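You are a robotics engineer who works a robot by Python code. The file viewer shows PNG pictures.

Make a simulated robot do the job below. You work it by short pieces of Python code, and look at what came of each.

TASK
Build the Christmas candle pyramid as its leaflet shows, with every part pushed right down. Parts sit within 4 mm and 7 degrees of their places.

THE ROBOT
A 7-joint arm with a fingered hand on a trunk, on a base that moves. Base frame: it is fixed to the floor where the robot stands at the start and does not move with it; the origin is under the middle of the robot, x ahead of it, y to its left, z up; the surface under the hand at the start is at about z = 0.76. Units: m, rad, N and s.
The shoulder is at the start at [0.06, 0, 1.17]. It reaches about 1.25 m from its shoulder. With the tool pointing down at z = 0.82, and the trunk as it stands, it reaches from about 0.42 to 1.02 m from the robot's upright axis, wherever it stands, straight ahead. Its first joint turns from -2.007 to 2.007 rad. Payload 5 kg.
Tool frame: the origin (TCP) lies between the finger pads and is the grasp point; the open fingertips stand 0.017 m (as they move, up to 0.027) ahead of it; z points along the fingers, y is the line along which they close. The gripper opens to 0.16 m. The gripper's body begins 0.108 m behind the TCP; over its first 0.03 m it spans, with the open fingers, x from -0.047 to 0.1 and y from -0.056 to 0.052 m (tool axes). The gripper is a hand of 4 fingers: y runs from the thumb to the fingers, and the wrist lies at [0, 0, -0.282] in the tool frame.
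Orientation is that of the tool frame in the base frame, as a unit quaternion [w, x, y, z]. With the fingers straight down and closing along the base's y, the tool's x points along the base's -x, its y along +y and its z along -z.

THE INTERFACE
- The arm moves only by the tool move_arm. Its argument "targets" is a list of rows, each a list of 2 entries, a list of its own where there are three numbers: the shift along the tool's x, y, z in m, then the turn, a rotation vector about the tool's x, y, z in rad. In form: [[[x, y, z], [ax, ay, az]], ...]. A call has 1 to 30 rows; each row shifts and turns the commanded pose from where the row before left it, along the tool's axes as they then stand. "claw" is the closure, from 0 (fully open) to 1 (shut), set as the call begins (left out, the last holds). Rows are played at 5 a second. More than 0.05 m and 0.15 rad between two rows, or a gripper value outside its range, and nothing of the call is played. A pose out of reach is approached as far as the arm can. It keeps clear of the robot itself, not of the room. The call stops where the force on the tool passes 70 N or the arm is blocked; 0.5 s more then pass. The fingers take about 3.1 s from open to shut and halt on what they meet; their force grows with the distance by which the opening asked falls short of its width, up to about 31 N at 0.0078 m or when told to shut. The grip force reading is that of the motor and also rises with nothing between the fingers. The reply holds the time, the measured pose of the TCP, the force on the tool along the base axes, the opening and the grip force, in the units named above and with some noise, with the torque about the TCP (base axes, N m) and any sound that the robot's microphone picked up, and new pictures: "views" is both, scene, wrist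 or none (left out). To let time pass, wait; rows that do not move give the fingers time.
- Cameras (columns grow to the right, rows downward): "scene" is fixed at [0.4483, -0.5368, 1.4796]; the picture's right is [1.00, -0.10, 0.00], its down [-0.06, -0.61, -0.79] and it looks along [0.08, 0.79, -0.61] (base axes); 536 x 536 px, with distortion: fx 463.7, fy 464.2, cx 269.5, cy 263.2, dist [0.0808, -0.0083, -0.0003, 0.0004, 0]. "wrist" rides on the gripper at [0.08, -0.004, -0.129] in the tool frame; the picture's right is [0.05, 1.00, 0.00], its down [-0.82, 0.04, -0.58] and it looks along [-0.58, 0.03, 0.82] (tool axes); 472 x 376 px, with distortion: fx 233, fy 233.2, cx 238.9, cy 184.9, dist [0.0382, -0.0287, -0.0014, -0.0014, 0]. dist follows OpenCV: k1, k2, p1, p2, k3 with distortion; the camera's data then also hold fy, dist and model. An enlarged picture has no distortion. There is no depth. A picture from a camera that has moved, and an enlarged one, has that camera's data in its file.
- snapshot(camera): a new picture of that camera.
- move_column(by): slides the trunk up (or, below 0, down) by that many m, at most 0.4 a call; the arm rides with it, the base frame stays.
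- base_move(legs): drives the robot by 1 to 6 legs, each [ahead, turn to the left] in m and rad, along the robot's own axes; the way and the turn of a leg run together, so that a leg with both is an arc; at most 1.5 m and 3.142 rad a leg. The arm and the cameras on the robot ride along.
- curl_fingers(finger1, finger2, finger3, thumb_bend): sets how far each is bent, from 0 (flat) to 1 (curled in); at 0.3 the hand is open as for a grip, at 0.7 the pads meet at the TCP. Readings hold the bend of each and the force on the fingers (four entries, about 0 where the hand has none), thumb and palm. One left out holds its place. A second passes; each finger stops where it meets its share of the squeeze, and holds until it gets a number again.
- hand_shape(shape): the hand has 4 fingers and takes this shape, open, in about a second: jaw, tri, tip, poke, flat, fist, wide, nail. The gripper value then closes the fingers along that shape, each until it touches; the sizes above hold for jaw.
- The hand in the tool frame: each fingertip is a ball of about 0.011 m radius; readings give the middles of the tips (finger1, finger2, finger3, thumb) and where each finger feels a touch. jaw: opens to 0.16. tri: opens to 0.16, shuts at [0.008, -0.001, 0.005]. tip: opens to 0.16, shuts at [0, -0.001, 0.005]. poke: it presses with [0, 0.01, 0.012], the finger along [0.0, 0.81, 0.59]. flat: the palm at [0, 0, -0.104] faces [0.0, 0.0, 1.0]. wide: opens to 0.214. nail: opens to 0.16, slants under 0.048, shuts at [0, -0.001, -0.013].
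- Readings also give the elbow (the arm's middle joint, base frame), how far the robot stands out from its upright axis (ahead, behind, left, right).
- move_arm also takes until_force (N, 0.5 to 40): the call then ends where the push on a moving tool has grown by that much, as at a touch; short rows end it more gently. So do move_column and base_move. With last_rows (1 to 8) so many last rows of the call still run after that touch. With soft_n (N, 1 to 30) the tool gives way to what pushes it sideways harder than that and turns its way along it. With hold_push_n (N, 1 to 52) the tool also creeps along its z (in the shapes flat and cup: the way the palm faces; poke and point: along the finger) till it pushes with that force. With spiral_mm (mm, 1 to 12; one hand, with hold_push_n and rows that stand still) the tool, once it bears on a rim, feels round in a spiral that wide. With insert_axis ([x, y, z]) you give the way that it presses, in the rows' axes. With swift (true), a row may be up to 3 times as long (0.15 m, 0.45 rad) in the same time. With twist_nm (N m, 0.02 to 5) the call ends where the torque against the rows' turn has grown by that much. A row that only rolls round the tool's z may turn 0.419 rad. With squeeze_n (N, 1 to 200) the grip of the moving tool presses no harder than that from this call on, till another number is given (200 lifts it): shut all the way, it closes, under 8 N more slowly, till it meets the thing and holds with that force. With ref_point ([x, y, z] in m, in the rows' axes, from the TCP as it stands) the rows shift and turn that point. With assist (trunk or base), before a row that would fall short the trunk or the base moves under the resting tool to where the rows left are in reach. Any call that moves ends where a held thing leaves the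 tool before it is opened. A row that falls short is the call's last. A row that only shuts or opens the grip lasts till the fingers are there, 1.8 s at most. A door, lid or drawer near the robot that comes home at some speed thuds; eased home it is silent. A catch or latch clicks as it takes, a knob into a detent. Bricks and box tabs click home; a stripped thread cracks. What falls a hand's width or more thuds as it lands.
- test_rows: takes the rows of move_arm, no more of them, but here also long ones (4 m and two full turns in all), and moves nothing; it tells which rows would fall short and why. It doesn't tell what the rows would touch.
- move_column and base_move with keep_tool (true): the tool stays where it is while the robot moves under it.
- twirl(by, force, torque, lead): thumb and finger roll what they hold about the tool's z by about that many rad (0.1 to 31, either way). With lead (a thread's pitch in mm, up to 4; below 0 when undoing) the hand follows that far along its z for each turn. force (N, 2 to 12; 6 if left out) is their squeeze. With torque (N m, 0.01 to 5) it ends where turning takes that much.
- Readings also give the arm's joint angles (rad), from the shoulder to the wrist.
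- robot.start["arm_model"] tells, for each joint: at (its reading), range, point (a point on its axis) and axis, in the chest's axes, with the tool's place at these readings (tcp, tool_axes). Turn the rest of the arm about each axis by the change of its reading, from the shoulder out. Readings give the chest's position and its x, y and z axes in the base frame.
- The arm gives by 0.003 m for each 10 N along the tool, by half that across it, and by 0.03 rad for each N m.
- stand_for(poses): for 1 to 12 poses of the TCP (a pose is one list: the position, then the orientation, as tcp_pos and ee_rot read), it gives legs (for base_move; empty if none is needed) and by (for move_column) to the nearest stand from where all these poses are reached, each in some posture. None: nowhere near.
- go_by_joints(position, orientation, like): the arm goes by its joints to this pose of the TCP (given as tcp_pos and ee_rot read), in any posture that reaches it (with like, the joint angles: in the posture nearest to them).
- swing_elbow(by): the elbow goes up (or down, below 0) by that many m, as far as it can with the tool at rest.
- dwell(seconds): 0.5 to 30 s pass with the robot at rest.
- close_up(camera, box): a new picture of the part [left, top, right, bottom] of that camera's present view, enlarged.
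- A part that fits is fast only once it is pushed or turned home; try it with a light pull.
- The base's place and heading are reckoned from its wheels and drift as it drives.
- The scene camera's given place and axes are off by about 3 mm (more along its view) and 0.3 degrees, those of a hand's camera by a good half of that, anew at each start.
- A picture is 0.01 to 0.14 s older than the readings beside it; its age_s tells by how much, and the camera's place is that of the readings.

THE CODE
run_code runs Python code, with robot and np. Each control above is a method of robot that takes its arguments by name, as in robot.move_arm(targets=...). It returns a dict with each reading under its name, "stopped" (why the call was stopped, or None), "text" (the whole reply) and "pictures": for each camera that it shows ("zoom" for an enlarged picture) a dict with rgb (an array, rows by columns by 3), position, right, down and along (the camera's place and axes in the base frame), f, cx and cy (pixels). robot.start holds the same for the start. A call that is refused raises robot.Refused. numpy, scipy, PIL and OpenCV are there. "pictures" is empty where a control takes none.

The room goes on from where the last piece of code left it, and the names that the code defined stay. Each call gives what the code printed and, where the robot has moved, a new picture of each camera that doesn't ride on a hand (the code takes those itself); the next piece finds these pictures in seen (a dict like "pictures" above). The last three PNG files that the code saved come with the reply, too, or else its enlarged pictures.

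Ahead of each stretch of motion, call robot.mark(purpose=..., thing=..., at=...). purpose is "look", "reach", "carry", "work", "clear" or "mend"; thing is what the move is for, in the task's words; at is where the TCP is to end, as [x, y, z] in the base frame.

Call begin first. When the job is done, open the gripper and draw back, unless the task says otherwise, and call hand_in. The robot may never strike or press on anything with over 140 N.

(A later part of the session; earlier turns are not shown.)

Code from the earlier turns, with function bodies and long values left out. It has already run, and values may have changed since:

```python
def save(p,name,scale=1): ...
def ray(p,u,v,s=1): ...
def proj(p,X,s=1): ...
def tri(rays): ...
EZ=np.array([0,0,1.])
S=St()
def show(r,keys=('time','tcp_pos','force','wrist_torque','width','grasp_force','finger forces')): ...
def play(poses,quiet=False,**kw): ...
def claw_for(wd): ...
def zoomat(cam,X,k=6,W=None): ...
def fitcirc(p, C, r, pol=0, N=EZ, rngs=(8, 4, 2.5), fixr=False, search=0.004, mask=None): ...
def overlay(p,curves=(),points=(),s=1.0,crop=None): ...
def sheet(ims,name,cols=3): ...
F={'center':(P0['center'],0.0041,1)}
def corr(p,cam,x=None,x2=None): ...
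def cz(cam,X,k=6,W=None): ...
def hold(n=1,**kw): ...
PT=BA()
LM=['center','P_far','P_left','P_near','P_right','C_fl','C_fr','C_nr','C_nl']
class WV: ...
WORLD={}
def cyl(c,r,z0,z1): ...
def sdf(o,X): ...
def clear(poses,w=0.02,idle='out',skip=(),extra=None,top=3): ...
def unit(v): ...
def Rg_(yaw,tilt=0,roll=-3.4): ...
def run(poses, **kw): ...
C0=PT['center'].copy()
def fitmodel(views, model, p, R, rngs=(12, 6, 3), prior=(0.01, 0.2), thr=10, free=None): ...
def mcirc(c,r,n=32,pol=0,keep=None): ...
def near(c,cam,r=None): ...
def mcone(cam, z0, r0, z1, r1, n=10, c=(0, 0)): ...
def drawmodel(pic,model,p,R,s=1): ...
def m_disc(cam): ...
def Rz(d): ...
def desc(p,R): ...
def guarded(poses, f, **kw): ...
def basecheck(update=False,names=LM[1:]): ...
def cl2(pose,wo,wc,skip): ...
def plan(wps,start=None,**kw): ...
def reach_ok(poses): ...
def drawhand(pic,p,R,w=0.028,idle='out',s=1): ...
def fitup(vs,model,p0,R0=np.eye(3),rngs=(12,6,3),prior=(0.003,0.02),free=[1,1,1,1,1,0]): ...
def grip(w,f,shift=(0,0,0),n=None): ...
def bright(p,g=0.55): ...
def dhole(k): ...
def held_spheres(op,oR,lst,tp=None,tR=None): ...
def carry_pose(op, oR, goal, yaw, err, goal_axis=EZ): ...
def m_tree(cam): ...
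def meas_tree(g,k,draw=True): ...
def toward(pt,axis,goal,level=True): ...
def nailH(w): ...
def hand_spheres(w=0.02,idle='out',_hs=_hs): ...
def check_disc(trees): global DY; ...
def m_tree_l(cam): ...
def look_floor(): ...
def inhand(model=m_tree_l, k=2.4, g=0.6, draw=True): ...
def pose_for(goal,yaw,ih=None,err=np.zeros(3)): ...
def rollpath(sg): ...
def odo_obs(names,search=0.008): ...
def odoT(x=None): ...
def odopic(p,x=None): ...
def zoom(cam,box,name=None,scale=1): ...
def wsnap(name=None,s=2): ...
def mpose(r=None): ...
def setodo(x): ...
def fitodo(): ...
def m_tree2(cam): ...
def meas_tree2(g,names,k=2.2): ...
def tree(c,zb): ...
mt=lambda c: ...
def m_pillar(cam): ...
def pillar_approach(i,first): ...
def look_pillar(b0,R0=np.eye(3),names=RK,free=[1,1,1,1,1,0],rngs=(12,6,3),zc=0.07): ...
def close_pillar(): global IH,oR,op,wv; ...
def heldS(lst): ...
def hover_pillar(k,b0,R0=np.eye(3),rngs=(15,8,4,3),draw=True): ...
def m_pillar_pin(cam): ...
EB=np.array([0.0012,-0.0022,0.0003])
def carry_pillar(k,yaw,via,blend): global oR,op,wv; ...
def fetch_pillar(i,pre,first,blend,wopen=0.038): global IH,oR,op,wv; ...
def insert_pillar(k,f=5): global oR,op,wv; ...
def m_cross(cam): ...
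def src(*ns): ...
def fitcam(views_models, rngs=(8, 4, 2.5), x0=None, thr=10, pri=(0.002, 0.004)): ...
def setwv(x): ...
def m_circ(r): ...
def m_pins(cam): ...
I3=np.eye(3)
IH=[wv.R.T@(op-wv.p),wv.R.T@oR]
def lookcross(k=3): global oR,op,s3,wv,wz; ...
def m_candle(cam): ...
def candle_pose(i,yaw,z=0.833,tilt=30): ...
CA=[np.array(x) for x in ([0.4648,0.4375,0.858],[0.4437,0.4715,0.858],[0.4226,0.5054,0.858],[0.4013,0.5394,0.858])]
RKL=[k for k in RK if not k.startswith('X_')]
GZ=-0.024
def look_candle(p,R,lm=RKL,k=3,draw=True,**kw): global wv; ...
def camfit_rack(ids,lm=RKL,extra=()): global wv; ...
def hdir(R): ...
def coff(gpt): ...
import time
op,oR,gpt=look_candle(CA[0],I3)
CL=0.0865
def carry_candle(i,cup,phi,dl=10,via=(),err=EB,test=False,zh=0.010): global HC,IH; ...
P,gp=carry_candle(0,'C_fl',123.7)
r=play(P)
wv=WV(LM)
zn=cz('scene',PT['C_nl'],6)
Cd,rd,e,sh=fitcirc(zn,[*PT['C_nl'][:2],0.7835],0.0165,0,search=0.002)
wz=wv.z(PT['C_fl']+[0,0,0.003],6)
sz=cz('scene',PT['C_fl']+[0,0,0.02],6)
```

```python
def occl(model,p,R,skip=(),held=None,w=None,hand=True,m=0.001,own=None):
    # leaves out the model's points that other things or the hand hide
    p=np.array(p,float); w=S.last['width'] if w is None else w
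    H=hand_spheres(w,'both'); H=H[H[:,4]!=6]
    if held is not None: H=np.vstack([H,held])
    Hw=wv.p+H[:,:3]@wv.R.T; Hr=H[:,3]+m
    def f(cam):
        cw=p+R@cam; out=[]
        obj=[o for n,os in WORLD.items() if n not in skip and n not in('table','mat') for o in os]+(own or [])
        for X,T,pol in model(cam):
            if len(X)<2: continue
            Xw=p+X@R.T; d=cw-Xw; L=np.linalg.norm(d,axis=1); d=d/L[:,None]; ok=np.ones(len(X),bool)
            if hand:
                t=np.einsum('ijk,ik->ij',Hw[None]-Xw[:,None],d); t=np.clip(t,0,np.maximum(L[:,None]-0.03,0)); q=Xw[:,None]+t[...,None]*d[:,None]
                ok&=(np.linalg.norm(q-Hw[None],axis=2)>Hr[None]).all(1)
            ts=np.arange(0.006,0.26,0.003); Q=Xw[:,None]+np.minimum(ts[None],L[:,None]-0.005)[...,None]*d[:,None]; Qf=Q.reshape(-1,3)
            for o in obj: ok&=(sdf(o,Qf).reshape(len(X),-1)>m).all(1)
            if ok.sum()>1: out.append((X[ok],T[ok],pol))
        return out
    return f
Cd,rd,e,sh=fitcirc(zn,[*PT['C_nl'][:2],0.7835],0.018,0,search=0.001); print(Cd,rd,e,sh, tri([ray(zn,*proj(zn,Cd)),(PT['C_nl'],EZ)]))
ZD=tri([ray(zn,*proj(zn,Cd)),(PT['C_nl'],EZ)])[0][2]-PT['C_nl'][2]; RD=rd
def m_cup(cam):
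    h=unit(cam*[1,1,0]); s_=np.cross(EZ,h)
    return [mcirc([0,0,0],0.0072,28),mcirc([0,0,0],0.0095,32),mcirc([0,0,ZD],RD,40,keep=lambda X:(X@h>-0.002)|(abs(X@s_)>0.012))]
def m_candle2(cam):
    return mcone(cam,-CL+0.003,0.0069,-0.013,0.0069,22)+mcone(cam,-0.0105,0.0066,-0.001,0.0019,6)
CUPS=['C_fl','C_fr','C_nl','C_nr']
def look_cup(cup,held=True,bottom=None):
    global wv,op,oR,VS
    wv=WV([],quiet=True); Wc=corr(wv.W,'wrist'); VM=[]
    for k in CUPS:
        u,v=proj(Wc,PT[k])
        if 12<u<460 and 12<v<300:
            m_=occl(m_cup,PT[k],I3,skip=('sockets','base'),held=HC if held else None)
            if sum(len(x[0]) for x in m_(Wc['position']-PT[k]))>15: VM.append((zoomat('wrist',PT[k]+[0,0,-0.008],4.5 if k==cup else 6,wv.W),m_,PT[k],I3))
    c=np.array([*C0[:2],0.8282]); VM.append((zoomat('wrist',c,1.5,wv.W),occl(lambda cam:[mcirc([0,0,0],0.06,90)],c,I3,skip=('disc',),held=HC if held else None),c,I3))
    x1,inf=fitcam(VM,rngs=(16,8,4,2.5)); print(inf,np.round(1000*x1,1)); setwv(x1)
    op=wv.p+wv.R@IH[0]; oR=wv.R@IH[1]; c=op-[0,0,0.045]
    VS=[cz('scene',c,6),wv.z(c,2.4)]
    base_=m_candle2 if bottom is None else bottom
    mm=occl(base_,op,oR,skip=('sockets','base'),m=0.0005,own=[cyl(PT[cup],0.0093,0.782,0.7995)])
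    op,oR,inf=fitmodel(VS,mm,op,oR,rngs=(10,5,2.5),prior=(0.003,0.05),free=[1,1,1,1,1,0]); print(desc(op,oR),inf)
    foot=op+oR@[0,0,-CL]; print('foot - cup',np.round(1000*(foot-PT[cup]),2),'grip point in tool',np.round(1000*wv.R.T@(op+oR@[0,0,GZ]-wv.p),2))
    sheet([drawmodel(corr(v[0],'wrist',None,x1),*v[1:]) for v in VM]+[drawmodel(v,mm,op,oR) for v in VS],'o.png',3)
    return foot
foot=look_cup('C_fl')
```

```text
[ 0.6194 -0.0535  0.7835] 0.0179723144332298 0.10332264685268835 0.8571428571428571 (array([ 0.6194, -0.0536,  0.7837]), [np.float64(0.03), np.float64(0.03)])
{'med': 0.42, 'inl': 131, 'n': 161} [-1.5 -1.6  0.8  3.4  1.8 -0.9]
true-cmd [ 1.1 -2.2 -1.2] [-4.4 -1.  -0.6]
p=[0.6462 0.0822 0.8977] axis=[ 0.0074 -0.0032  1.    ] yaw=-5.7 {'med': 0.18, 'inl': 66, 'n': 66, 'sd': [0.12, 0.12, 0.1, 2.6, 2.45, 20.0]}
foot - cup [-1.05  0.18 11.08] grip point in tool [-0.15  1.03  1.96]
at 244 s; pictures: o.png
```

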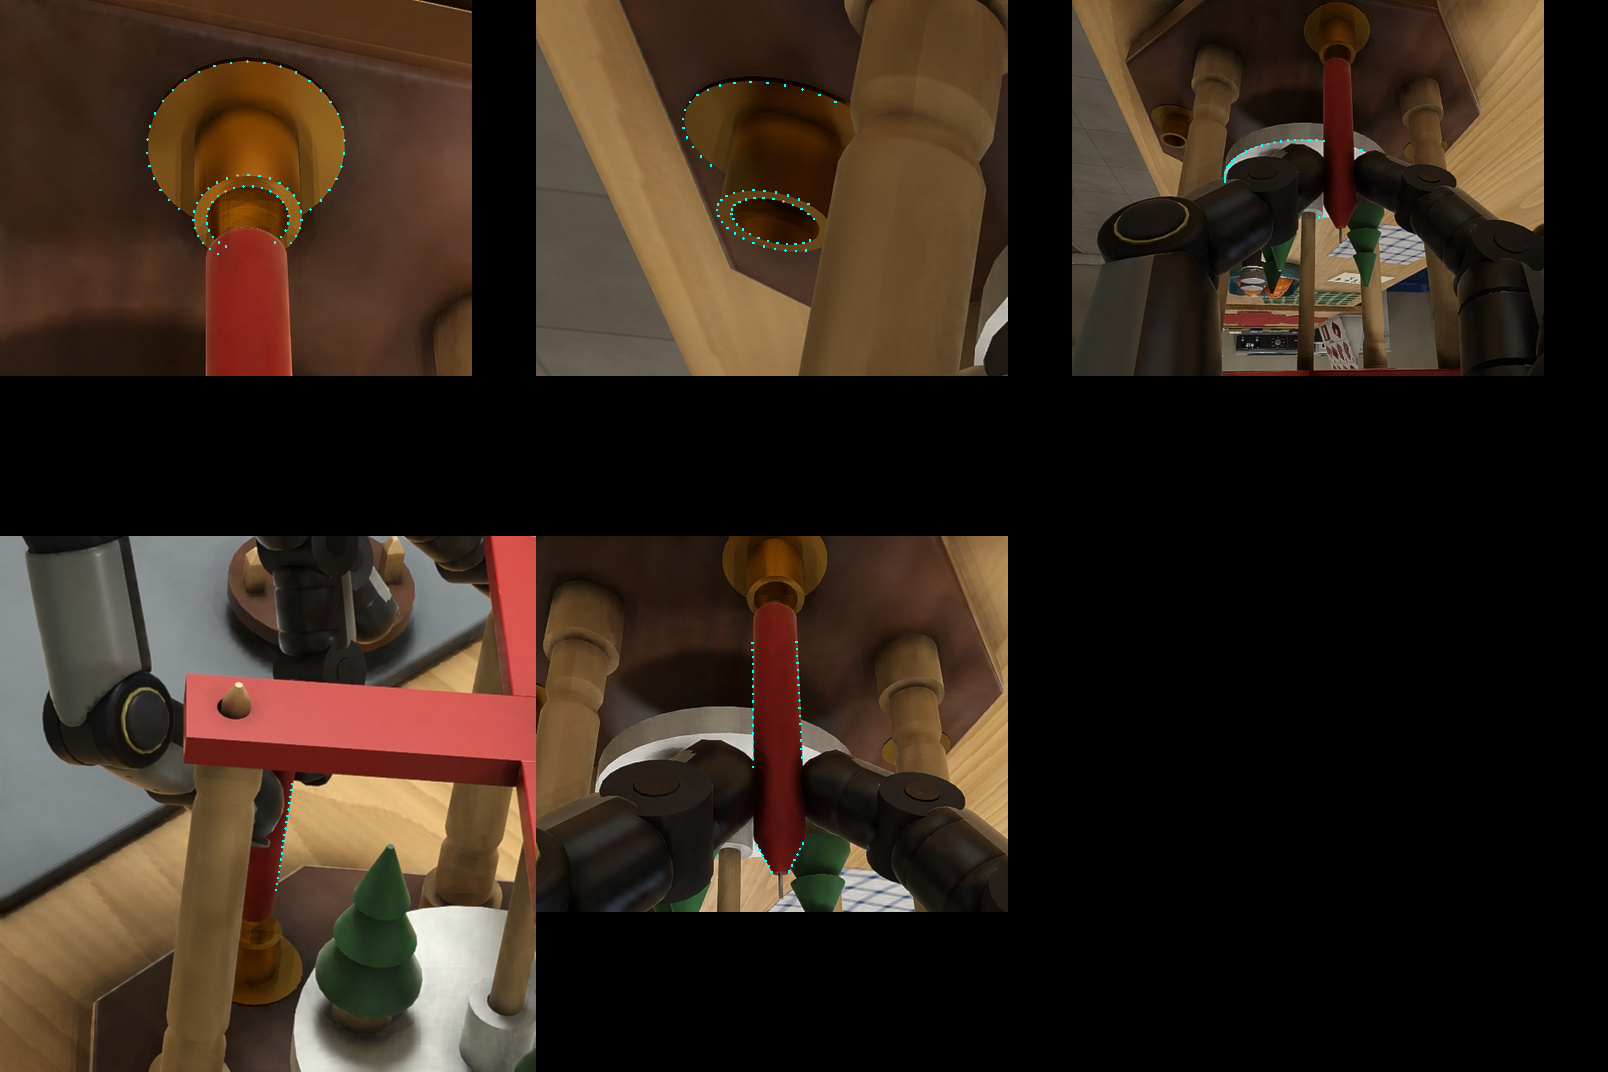

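```python
wz=wv.z(PT['C_fl']+[0,0,0.008],6); sz=cz('scene',PT['C_fl']+[0,0,0.01],6)
ims=[]
for v,s_ in ((wz,2),(sz,3)):
    cs=[]
    for L_,rr in ((0.0865,0.0055),(0.0845,0.0069)):
        X=mcirc([0,0,-L_],rr,40)[0]; cs.append(op+X@oR.T)
    im=overlay(v,cs,[],s_); u,v_=proj(v,op+oR@[0,0,-0.085],s_); ims.append(im.crop((int(u-220),int(v_-220),int(u+220),int(v_+220))))
sheet(ims,'o.png',2)
```

```text
at 244 s; pictures: o.png
```

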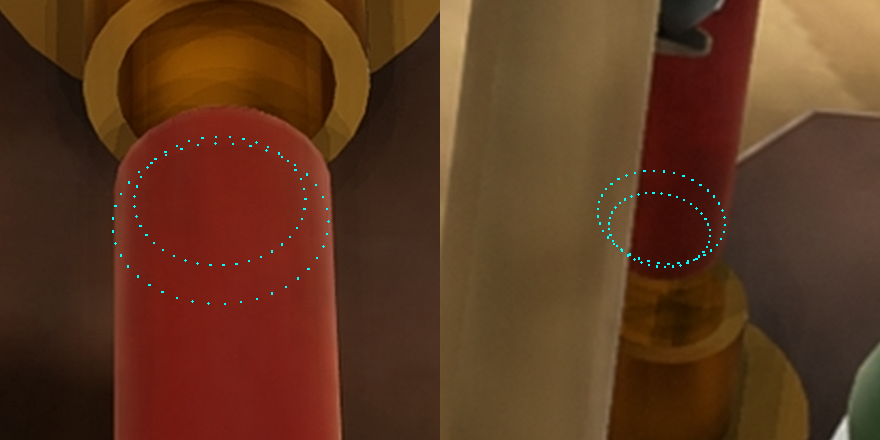

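```python
CL=0.0875
def insert_candle(cup,foot,h,depth=0.0205):
    g,gR=toward(foot,oR[:,2],[*PT[cup][:2],foot[2]-(h-0.004)])
    zs_=[0.002,0.004,0.006,0.009,0.013,0.017,0.0195,0.0215,0.023,depth+0.004]
    P=[((S.p+g)/2+[0,0,0],gR),(g,gR)]+[(g-[0,0,z],gR) for z in zs_]
    S.e=wv.err.copy()
    r=guarded(P,4); print('went below rim by about',round(1000*(g[2]-S.p[2]-0.004),1)); return r
r=insert_candle('C_fl',foot,0.0085)
time.sleep(0.2); foot=look_cup('C_fl'); wsnap('w.png',2)
```

```text
stopped: stopped in row 12: the force on the tool changed by as much as was asked; the commanded pose now lies on the row's line, as far along as the tool got | time=247.5 tcp_pos=[0.6457, 0.0799, 0.8487] force=[0.1, 0.0, 2.1] wrist_torque=[0.02, 0.06, 0.01] width=0.0103 grasp_force=10.9 finger forces=[0.0, 9.2, 0.0, 0.0, 9.4, 0.1]
  rows 12 err mm [ 2.4846 -0.8139  1.8502] mrad [-1.7887  0.6213 -1.2442]
   ['touch: [-, [-0.0003, 0.0068, 0.0054], -, [-0.0011, -0.0073, 0.0044]]', "joints allow a turn about the tool's z of: [4.538, -4.014]", "stopped in row 12: the force on the tool changed by as much as was asked; the commanded pose now lies on the row's line, as far along as the tool got"]
  cmd now [0.6439 0.0845 0.8505] t -1.03
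went below rim by about 17.4
{'med': 0.4, 'inl': 106, 'n': 128} [-1.2 -2.2  0.1  6.4  0.1 -2.2]
true-cmd [ 1.4 -1.4 -2.4] [-4.8 -5.4 -2.4]
p=[0.6471 0.0822 0.8707] axis=[-0.0007 -0.0002  1.    ] yaw=-5.8 {'med': 0.24, 'inl': 56, 'n': 62, 'sd': [0.14, 0.13, 0.09, 2.83, 2.85, 20.0]}
foot - cup [  0.52  -0.05 -16.9 ] grip point in tool [-0.84  0.66  2.19]
at 248 s; pictures: scene, o.png, w.png
```

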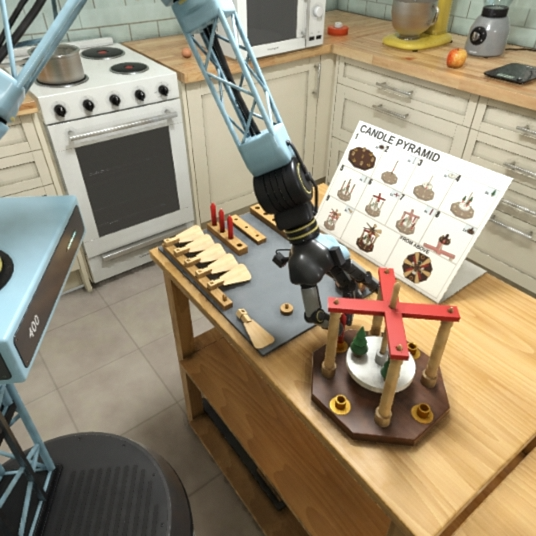

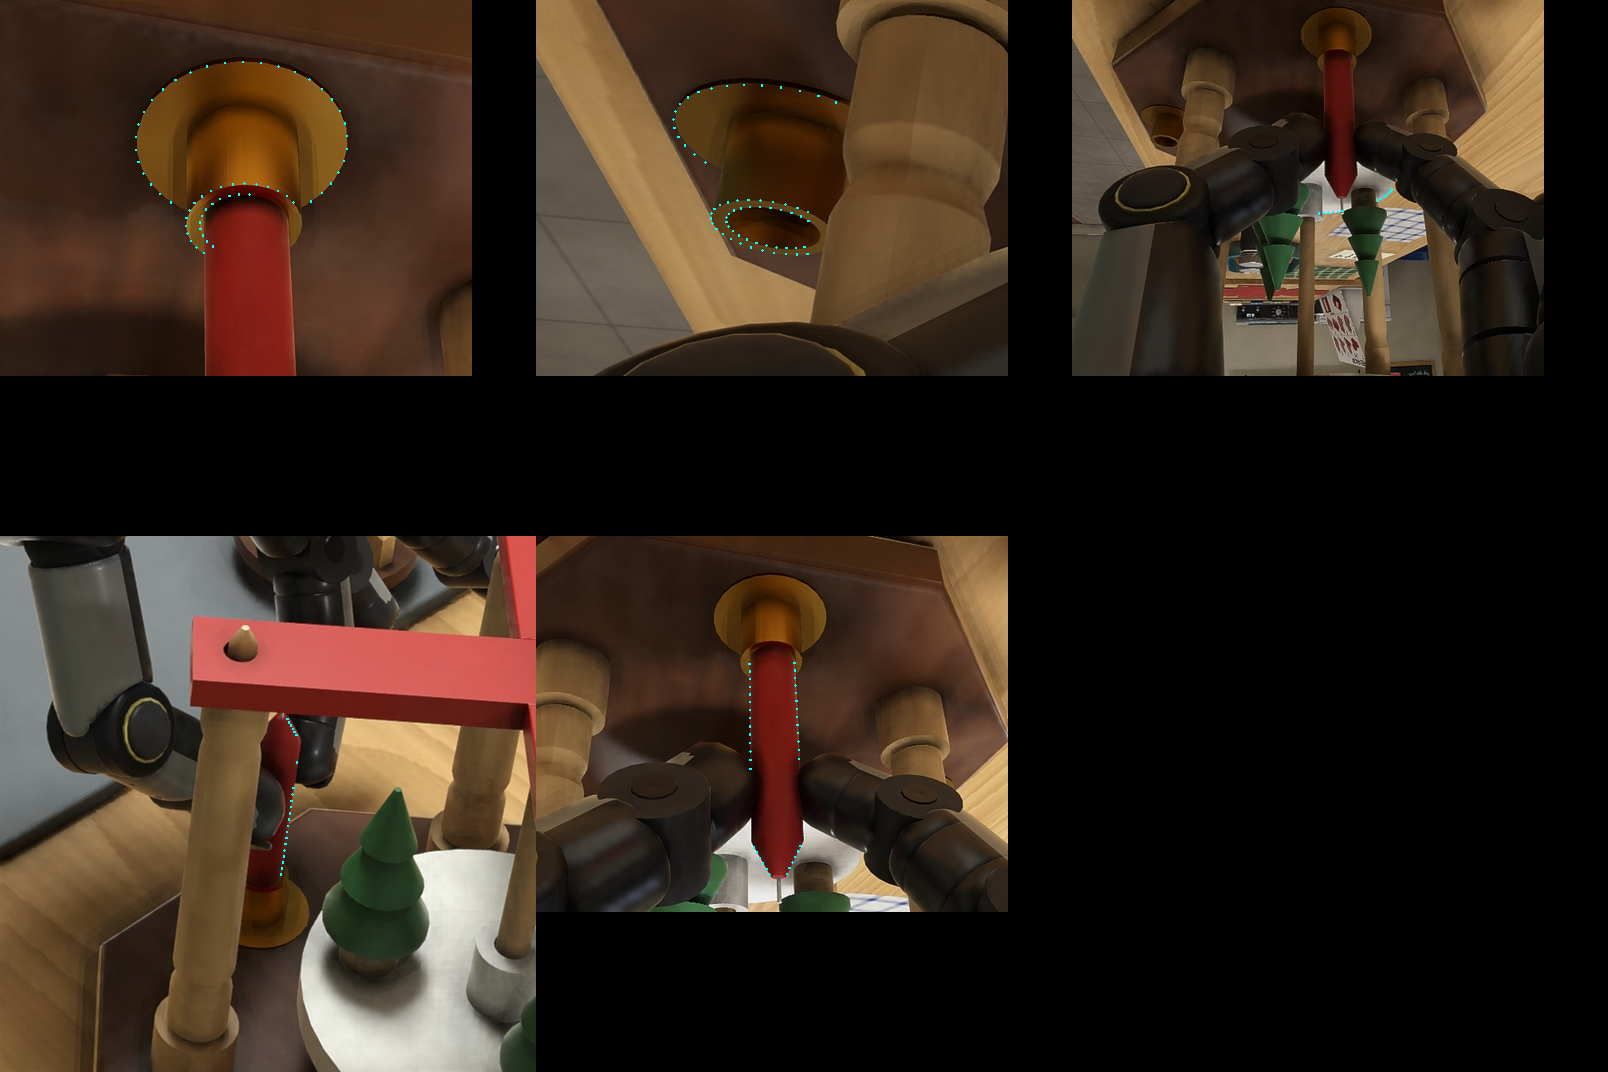

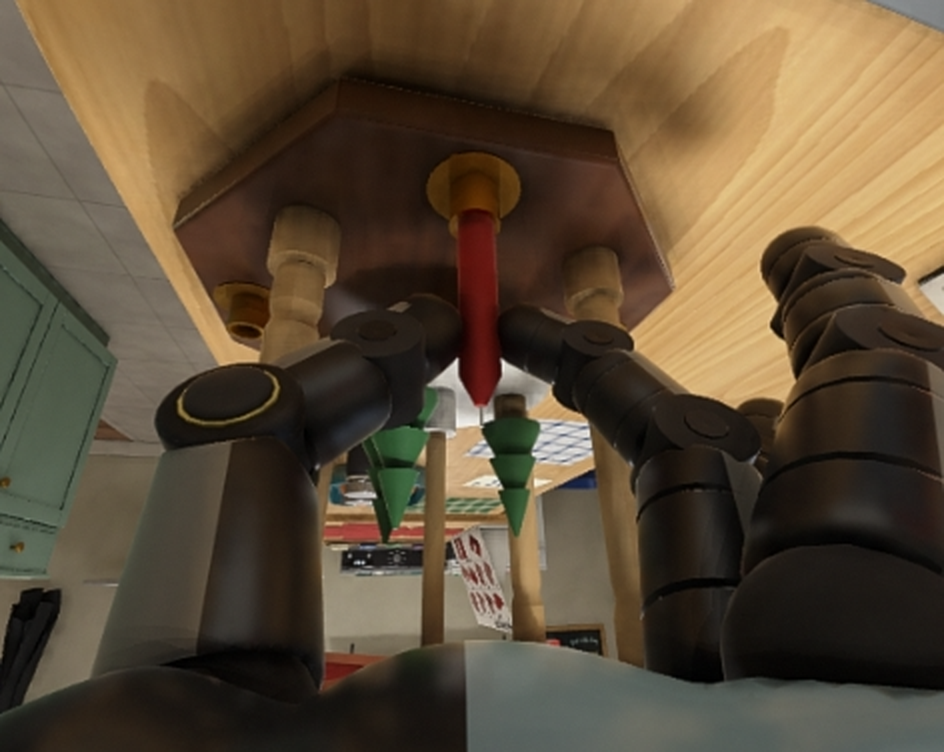

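```python
S.p=S.p-[0,0,0.0015]
ER=np.array([0.0022,-0.0013,0.0003])
def placed_candle(cup): WORLD['pc'+cup]=[cyl(PT[cup],0.007,0.78,0.859),cyl(PT[cup],0.004,0.859,0.870),cyl(PT[cup],0.001,0.87,0.877)]
def leave_rows(back=0.03):
    o=hdir(S.R); p0=S.p.copy()
    return [(p0+[0,0,0.0005],S.R),(p0+[0,0,0.001],S.R),(p0+[0,0,0.003]+0.002*o,S.R),(p0+[0,0,0.008]+0.012*o,S.R),(p0+[0,0,0.016]+back*o,S.R)]
def candle_pose(i,yaw,tilt=30):
    R=Rg_(yaw,tilt,-2.8); return CA[i]+[0,0,GZ]-R@np.array([0,-0.0003,0.005])-ER,R
def plan_to_candle(i,yaw,via=()):
    P1=leave_rows(); pg_,R=candle_pose(i,yaw); o=hdir(S.R)
    P2=plan([(P1[-1][0]+0.04*o+[0,0,0.03],S.R)]+list(via)+[(pg_+[0,0,0.065]+0.005*hdir(R),R),(pg_,R)],start=P1[-1],blend=0.035,v=0.04,v0=0.5,v1=0.2)
    print(len(P2),clear(P1[2:]+P2,0.034,'both',top=5),reach_ok(P1+P2)); return P1,P2
placed_candle('C_fl')
P1,P2=plan_to_candle(1,16)
```

```text
14 [(6.6, 'candle1', 'f2tip', 16), (8.0, 'pcC_fl', 'f2tip', 0), (13.6, 'blade3', 'thumbtip', 16), (18.9, 'candle2', 'thumb', 16), (19.7, 'blade2', 'thumbtip', 16)] every row is in reach
at 248 s; pictures: scene
```

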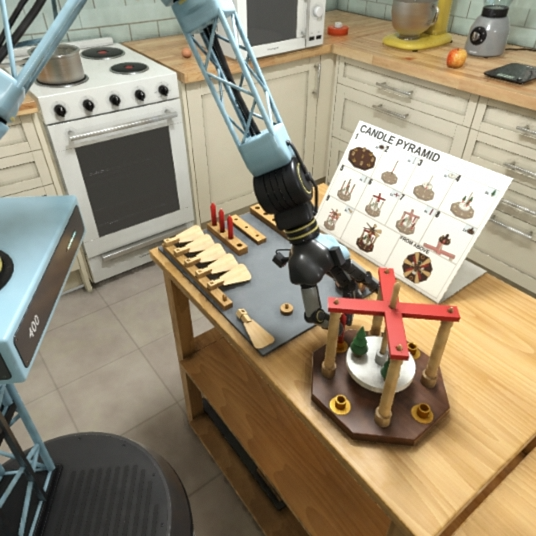

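```python
def do_leave_reach(P1,P2,w=0.034,t1='candle',t2='candle'):
    robot.mark(purpose='clear',thing=t1,at=P1[-1][0].tolist())
    r=play(P1,claw=claw_for(w),quiet=True); show(r); assert not r['stopped']
    robot.mark(purpose='reach',thing=t2,at=P2[-1][0].tolist())
    r=run(P2); assert not r['stopped']; time.sleep(0.35); return r
def camfit_rack(ids,lm=RKL,extra=()):
    global wv
    wv=WV([],quiet=True); Wc=corr(wv.W,'wrist'); VM=[]
    for i in ids:
        c=CA[i]+[0,0,-0.03]; dist=np.linalg.norm(c-Wc['position'])
        if dist>0.08: VM.append((zoomat('wrist',c,min(4,dist*20),wv.W),occl(m_candle,CA[i],I3,skip=('candle%d'%i,'racks'),m=0.0005),CA[i],I3))
    for n in lm:
        C,r_,pol=F[n]; u,v=proj(Wc,C)
        if np.dot(C-Wc['position'],Wc['along'])>0.03 and 12<u<460 and 12<v<300:
            m_=occl(m_circ(r_),C,I3,skip=('racks',))
            if sum(len(x[0]) for x in m_(Wc['position']-C))>16: VM.append((zoomat('wrist',C,6,wv.W),m_,C,I3))
    VM+=list(extra)
    x1,inf=fitcam(VM,rngs=(24,12,6,3)); print(inf,np.round(1000*x1,1)); setwv(x1)
    sheet([drawmodel(corr(v[0],'wrist',None,x1),*v[1:]) for v in VM],'o.png',3)
r=do_leave_reach(P1,P2)
camfit_rack([1,2]); o=coff(CA[1]+[0,0,GZ]); wsnap('w.png',2)
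```

```text
stopped: None | time=250.2 tcp_pos=[0.6243, 0.1012, 0.8645] force=[-0.9, -0.4, 0.9] wrist_torque=[-0.01, 0.0, -0.01] width=0.0353 grasp_force=0.0 finger forces=[0.0, 0.0, 0.0, 0.1, 0.0, 0.1]
stopped: None | time=253.4 tcp_pos=[0.4443, 0.4721, 0.8367] force=[0.5, -0.6, 0.8] wrist_torque=[0.0, 0.0, 0.01] width=0.0356 grasp_force=0.0 finger forces=[0.1, 0.0, 0.0, 0.0, 0.1, 0.0]
  rows 14 err mm [ 2.3712 -0.2722 -0.7321] mrad [-4.3378 -0.7524 -1.3246]
   ["joints allow a turn about the tool's z of: [2.793, -4.538]"]
{'med': 0.34, 'inl': 112, 'n': 132} [-0.4 -0.6  0.4 -0.7 -1.9 -0.1]
true-cmd [ 2.3 -0.4 -1.5] [-3.4 -1.4  0.3]
offset along, across, up [-0.82 -0.37  1.81]
at 253 s; pictures: scene, o.png, w.png
```

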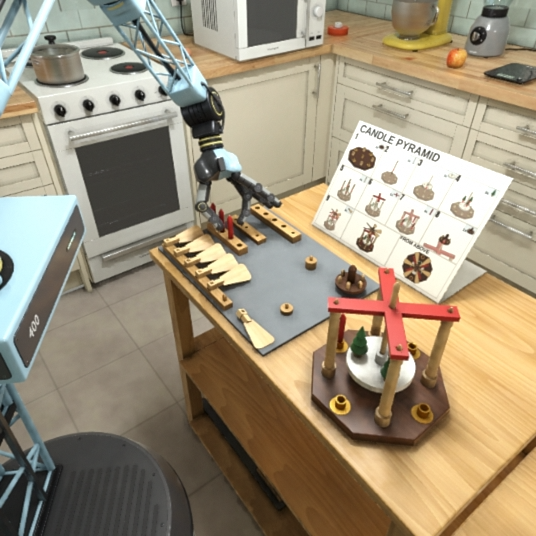

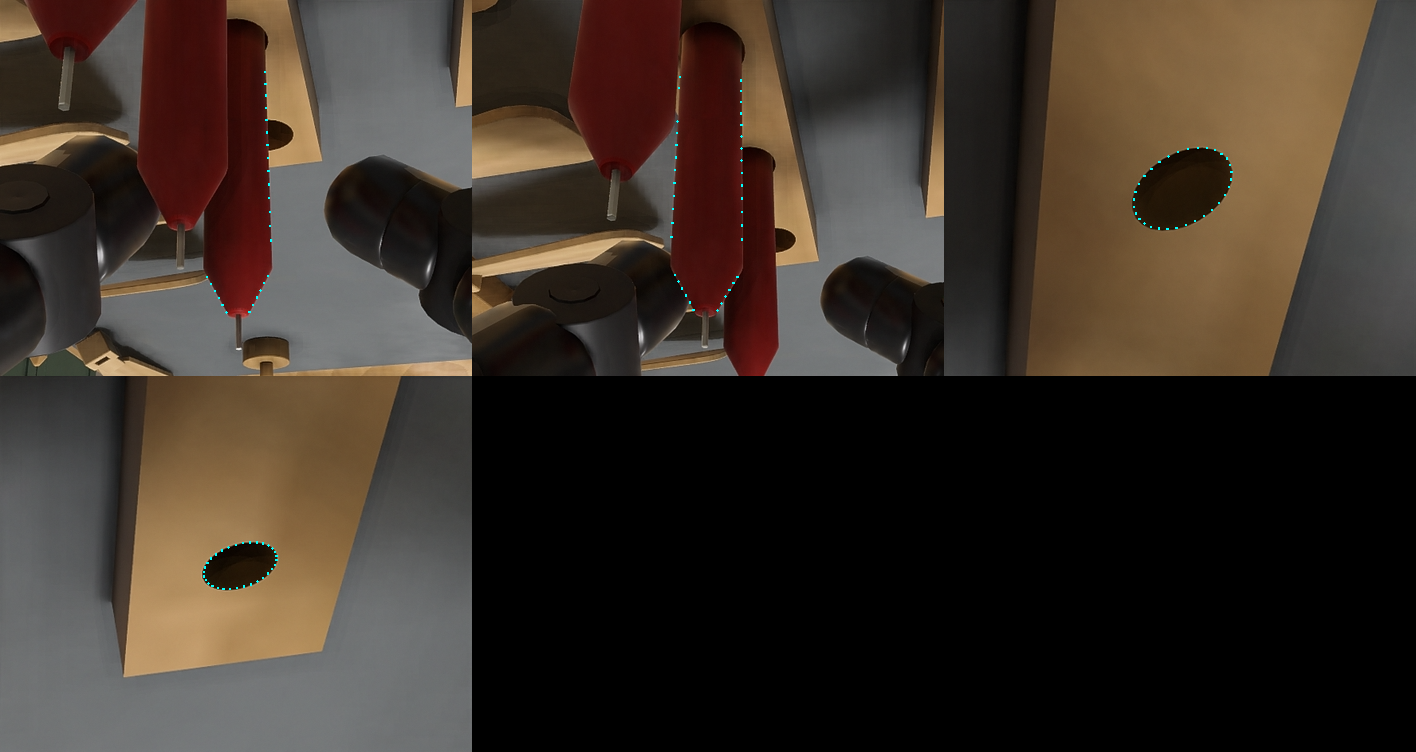

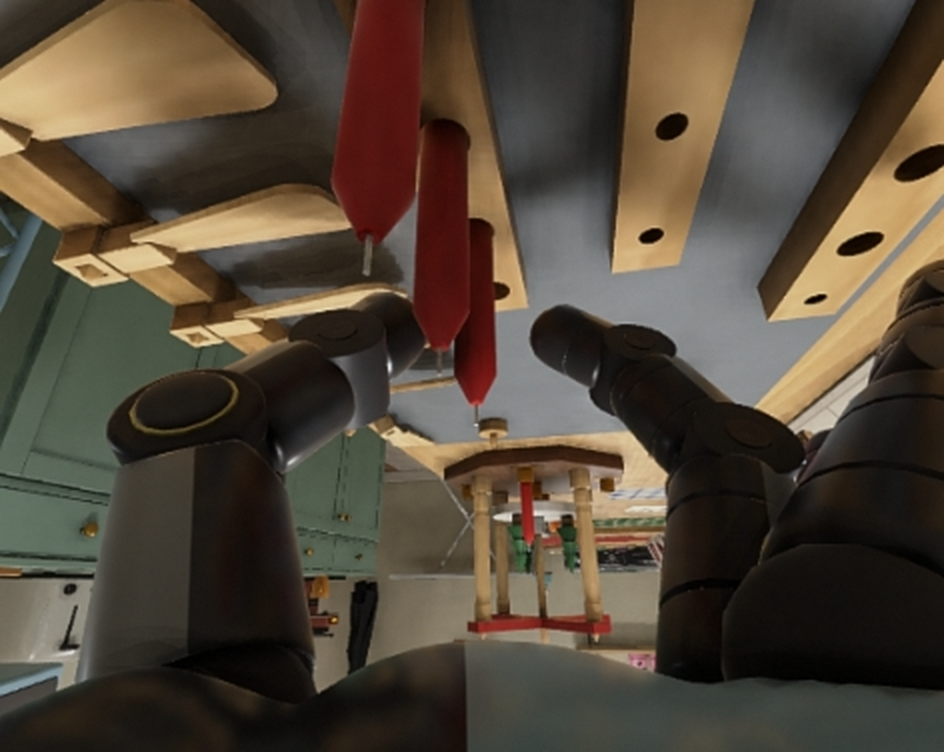

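```python
def pinch_candle(i,o):
    global op,oR
    d=o[0]*hdir(S.R)+(o[1]-0.0008)*unit(S.R[:,1]*[1,1,0])
    r=play([(S.p+d,S.R)]*2,claw=1.0,squeeze_n=10)
    if r['grasp_force']<8: r=hold(1,claw=1.0)
    time.sleep(0.2); camfit_rack([j for j in (i+1,) if j<4])
    c=CA[i]+[0,0,-0.032]; vs=[cz('scene',c,6),wv.z(c,3)]
    mm=occl(m_candle,CA[i],I3,skip=('candle%d'%i,'racks'),m=0.0005)
    op,oR,inf=fitmodel(vs,mm,CA[i],I3,rngs=(10,5,2.5),prior=(0.002,0.01),free=[1,1,1,1,1,0]); print(desc(op,oR),inf)
    print('grip point in tool',np.round(1000*wv.R.T@(op+oR@[0,0,GZ]-wv.p),2))
    sheet([drawmodel(v,mm,op,oR) for v in vs],'o.png',2)
pinch_candle(1,o)
P,gp=carry_candle(1,'C_fr',33.7,via=[([0.70,0.22,0.92],Rg_(-25,30,-2.8)),([0.795,0.135,0.905],None)],zh=0.008)
print(clear(P[4:],0.014,'both',extra=HC,top=6))
```

```text
stopped: None | time=254.2 tcp_pos=[0.4444, 0.4719, 0.8366] force=[-0.2, 1.2, -0.1] wrist_torque=[0.03, 0.0, 0.0] width=0.021 grasp_force=0.1 finger forces=[0.0, 0.0, 0.0, 0.0, 0.0, 0.1]
  rows 2 err mm [ 3.3652  0.663  -0.8321] mrad [-2.7858 -1.9012 -0.8837]
   ["joints allow a turn about the tool's z of: [2.793, -4.538]"]
stopped: None | time=254.9 tcp_pos=[0.4444, 0.472, 0.8367] force=[-0.9, -0.4, 0.4] wrist_torque=[-0.01, 0.02, -0.03] width=0.0115 grasp_force=10.0 finger forces=[0.1, 4.0, 0.0, 0.0, 3.9, 0.1]
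  rows 1 err mm [ 3.3647  0.763  -0.7321] mrad [-2.7858 -1.9012 -0.8837]
   ['mean force: [-0.4, 0.31, 0.25]', 'touch: [-, [0.0002, 0.0081, 0.0045], -, [0.0012, -0.0057, 0.0039]]', "joints allow a turn about the tool's z of: [2.793, -4.538]"]
{'med': 0.35, 'inl': 86, 'n': 105} [ 0.4 -0.7 -0.3 -0.6 -1.6 -1.5]
true-cmd [ 3.8  1.5 -1.3] [-1.5 -3.6 -0.1]
p=[0.4461 0.473  0.8585] axis=[0.0249 0.0143 0.9996] yaw=-0.0 {'med': 0.14, 'inl': 55, 'n': 56, 'sd': [0.05, 0.11, 0.06, 3.4, 1.4, 4.0]}
grip point in tool [-1.74  0.63  3.58]
21 [(5.4, 'racks', 'held', 0), (7.8, 'sockets', 'held', 18), (18.7, 'ppP_right', 'idle', 18), (19.9, 'candle2', 'thumbtip', 0)] every row is in reach
[(7.8, 'sockets', 'held', 16), (18.7, 'ppP_right', 'idle', 16), (21.9, 'cross', 'idle', 16), (24.9, 'ppP_far', 'thumb', 16), (25.8, 'base', 'held', 16), (31.2, 'disc', 'held', 16)]
at 255 s; pictures: scene, o.png
```

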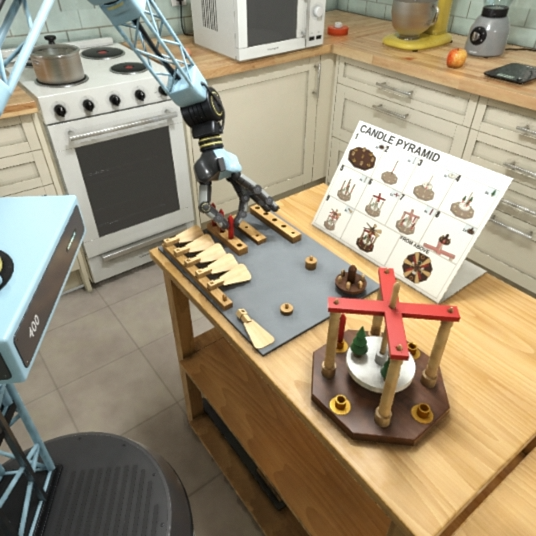

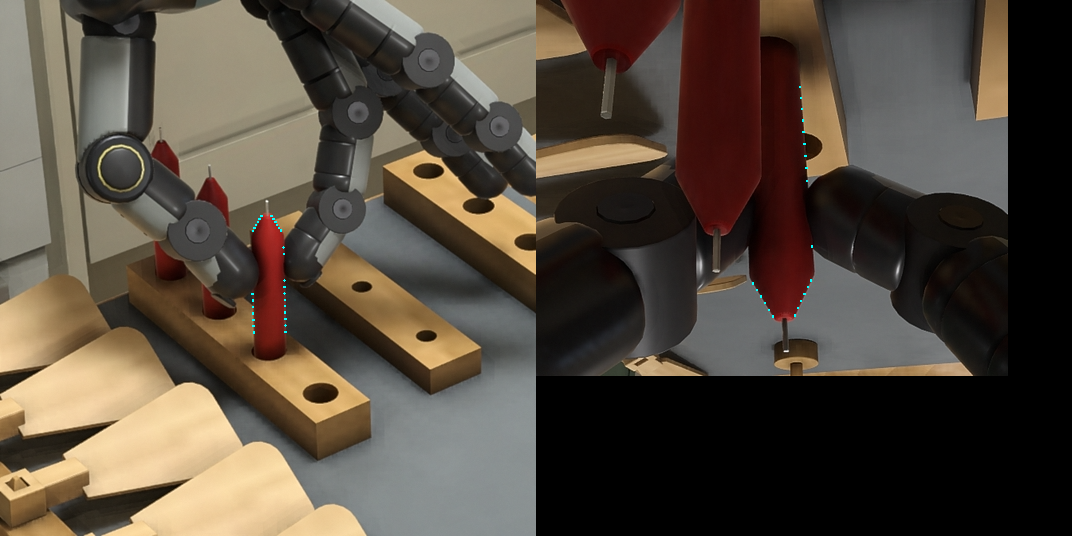

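```python
robot.mark(purpose='carry',thing='candle',at=(gp-[0,0,0.026]).tolist())
r=play(P); assert not r['stopped']; time.sleep(0.35)
def m_candle3(cam):
    return mcone(cam,-CL-0.003,0.0069,-0.012,0.0069,26)+mcone(cam,-0.0105,0.0066,-0.001,0.0019,6)+[mcirc([0,0,-CL+0.0015],0.0069,28,keep=near([0,0,0],cam))]
foot=look_cup('C_fr',bottom=m_candle3); wsnap('w.png',2)
```

```text
stopped: None | time=259.8 tcp_pos=[0.7842, 0.0549, 0.8725] force=[0.2, -0.4, -0.2] wrist_torque=[0.0, 0.02, 0.0] width=0.01 grasp_force=9.9 finger forces=[0.1, 8.3, 0.1, 0.0, 8.3, 0.1]
  rows 21 err mm [ 1.9557 -0.804  -0.4059] mrad [-2.6268  6.0187 -1.4977]
   ['touch: [-, [-0.0005, 0.0078, 0.0053], -, [0.0003, -0.0063, 0.0043]]', "joints allow a turn about the tool's z of: [2.618, -4.538]"]
{'med': 0.38, 'inl': 85, 'n': 107} [-0.8 -1.8  0.8 10.1 -0.1 -4. ]
true-cmd [ 1.  -0.8 -1. ] [-12.4  10.3  -3.5]
p=[0.7858 0.0577 0.8941] axis=[-0.0047 -0.      1.    ] yaw=-63.9 {'med': 0.18, 'inl': 104, 'n': 107, 'sd': [0.2, 0.24, 0.11, 2.75, 2.38, 20.0]}
foot - cup [3.79 2.6  6.44] grip point in tool [1.57 2.28 2.1 ]
at 260 s; pictures: scene, o.png, w.png
```

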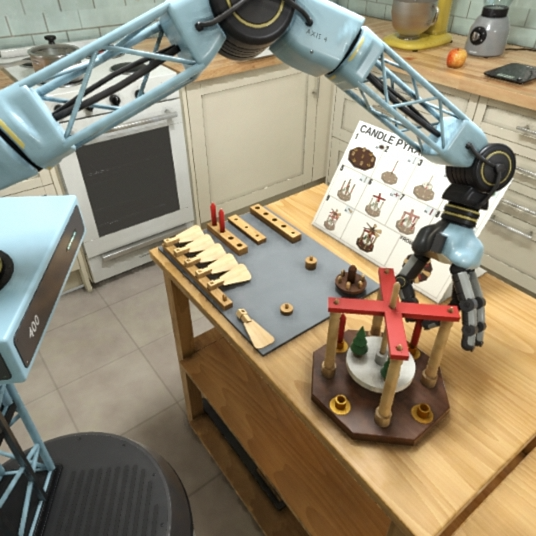

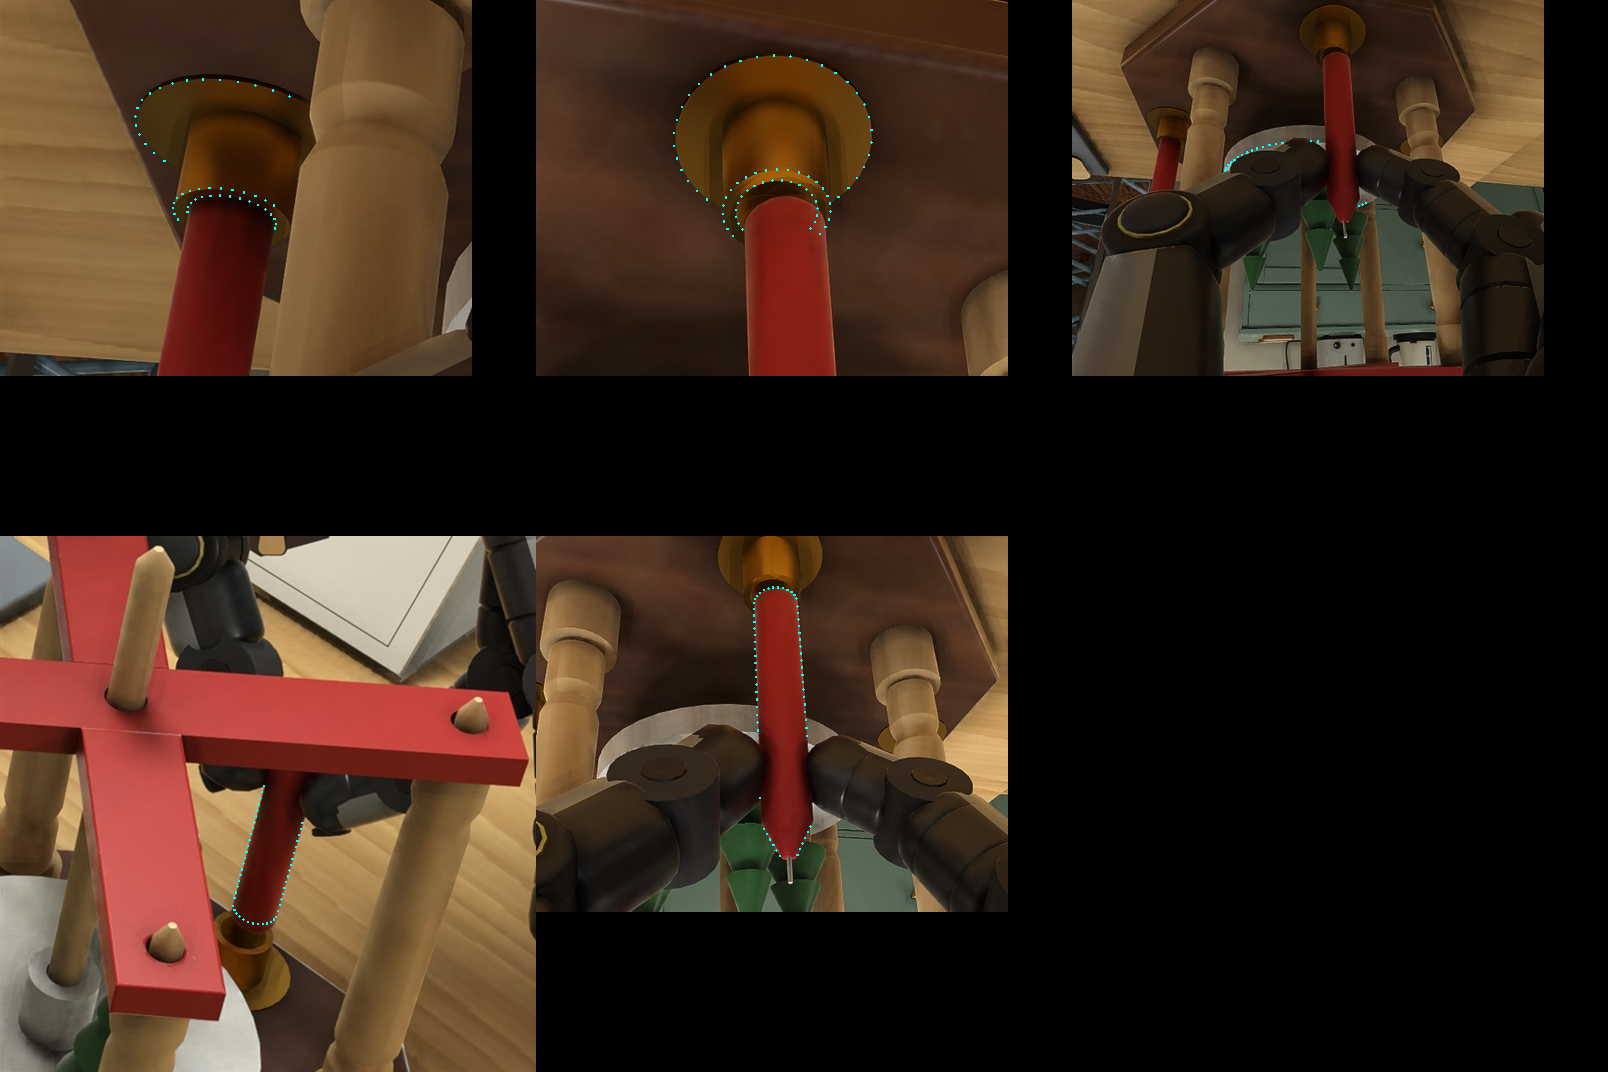

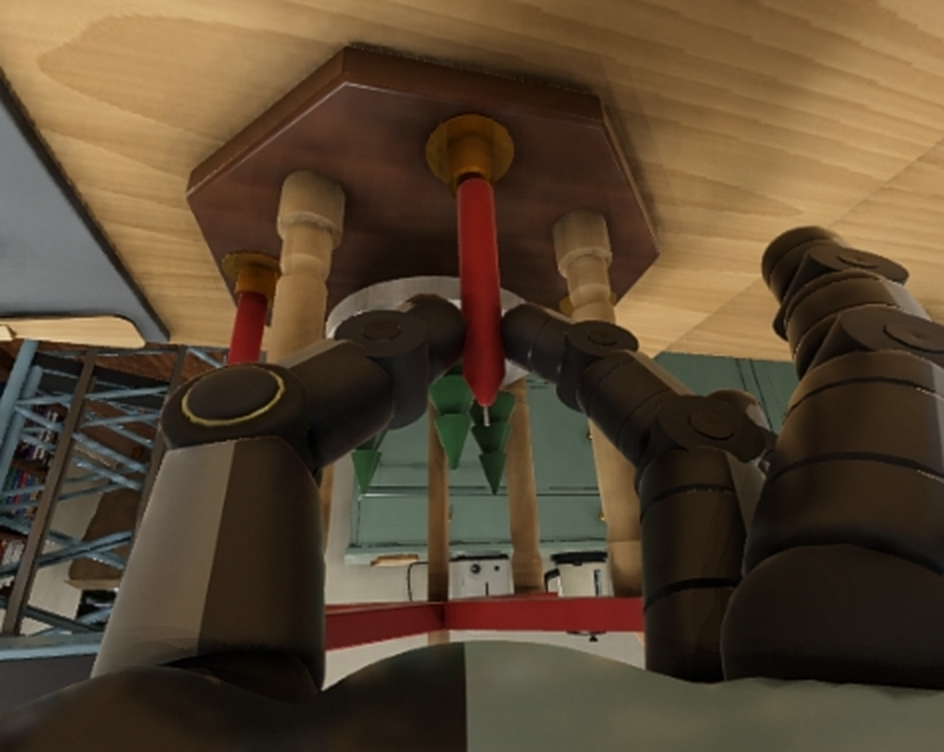

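```python
g,gR=toward(foot,oR[:,2],PT['C_fr']+[0.0002,0.0002,0.003])
IH=[wv.R.T@(op-wv.p),wv.R.T@oR]
r=play([((S.p+g)/2,gR),(g,gR)]); time.sleep(0.4)
foot=look_cup('C_fr',bottom=m_candle3)
def cupzoom(cup):
    ims=[]
    for v,s_ in ((wv.z(PT[cup],6),2),(cz('scene',PT[cup],6),4)):
        im=overlay(v,[PT[cup]+mcirc([0,0,0],0.0072,24)[0],PT[cup]+mcirc([0,0,0],0.0095,24)[0]],[],s_); u,v_=proj(v,PT[cup]+[0,0,0.003],s_); ims.append(im.crop((int(u-250),int(v_-250),int(u+250),int(v_+250))))
    sheet(ims,'z.png',2)
cupzoom('C_fr')
```

```text
stopped: None | time=260.7 tcp_pos=[0.7816, 0.0525, 0.8689] force=[-0.3, -0.1, -1.0] wrist_torque=[-0.02, -0.05, 0.0] width=0.01 grasp_force=10.2 finger forces=[0.0, 8.3, 0.0, 0.0, 8.3, 0.0]
  rows 2 err mm [ 2.6519 -0.8119 -0.5744] mrad [-3.7125 -1.1594 -0.7815]
   ['touch: [-, [0.0011, 0.0072, 0.0058], -, [0.0004, -0.0057, 0.0045]]', "joints allow a turn about the tool's z of: [2.618, -4.538]"]
{'med': 0.46, 'inl': 78, 'n': 106} [-0.3 -1.7  2.4 10.2 -0.7 -3.1]
true-cmd [ 1.  -2.3 -1.8] [-13.2   3.6  -1.8]
p=[0.7824 0.0552 0.8902] axis=[-0.0039  0.0021  1.    ] yaw=-63.8 {'med': 0.19, 'inl': 98, 'n': 102, 'sd': [0.2, 0.26, 0.11, 3.24, 2.5, 20.0]}
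foot - cup [ 0.26 -0.01  2.59] grip point in tool [2.01 1.12 1.34]
at 261 s; pictures: scene, o.png, z.png
```

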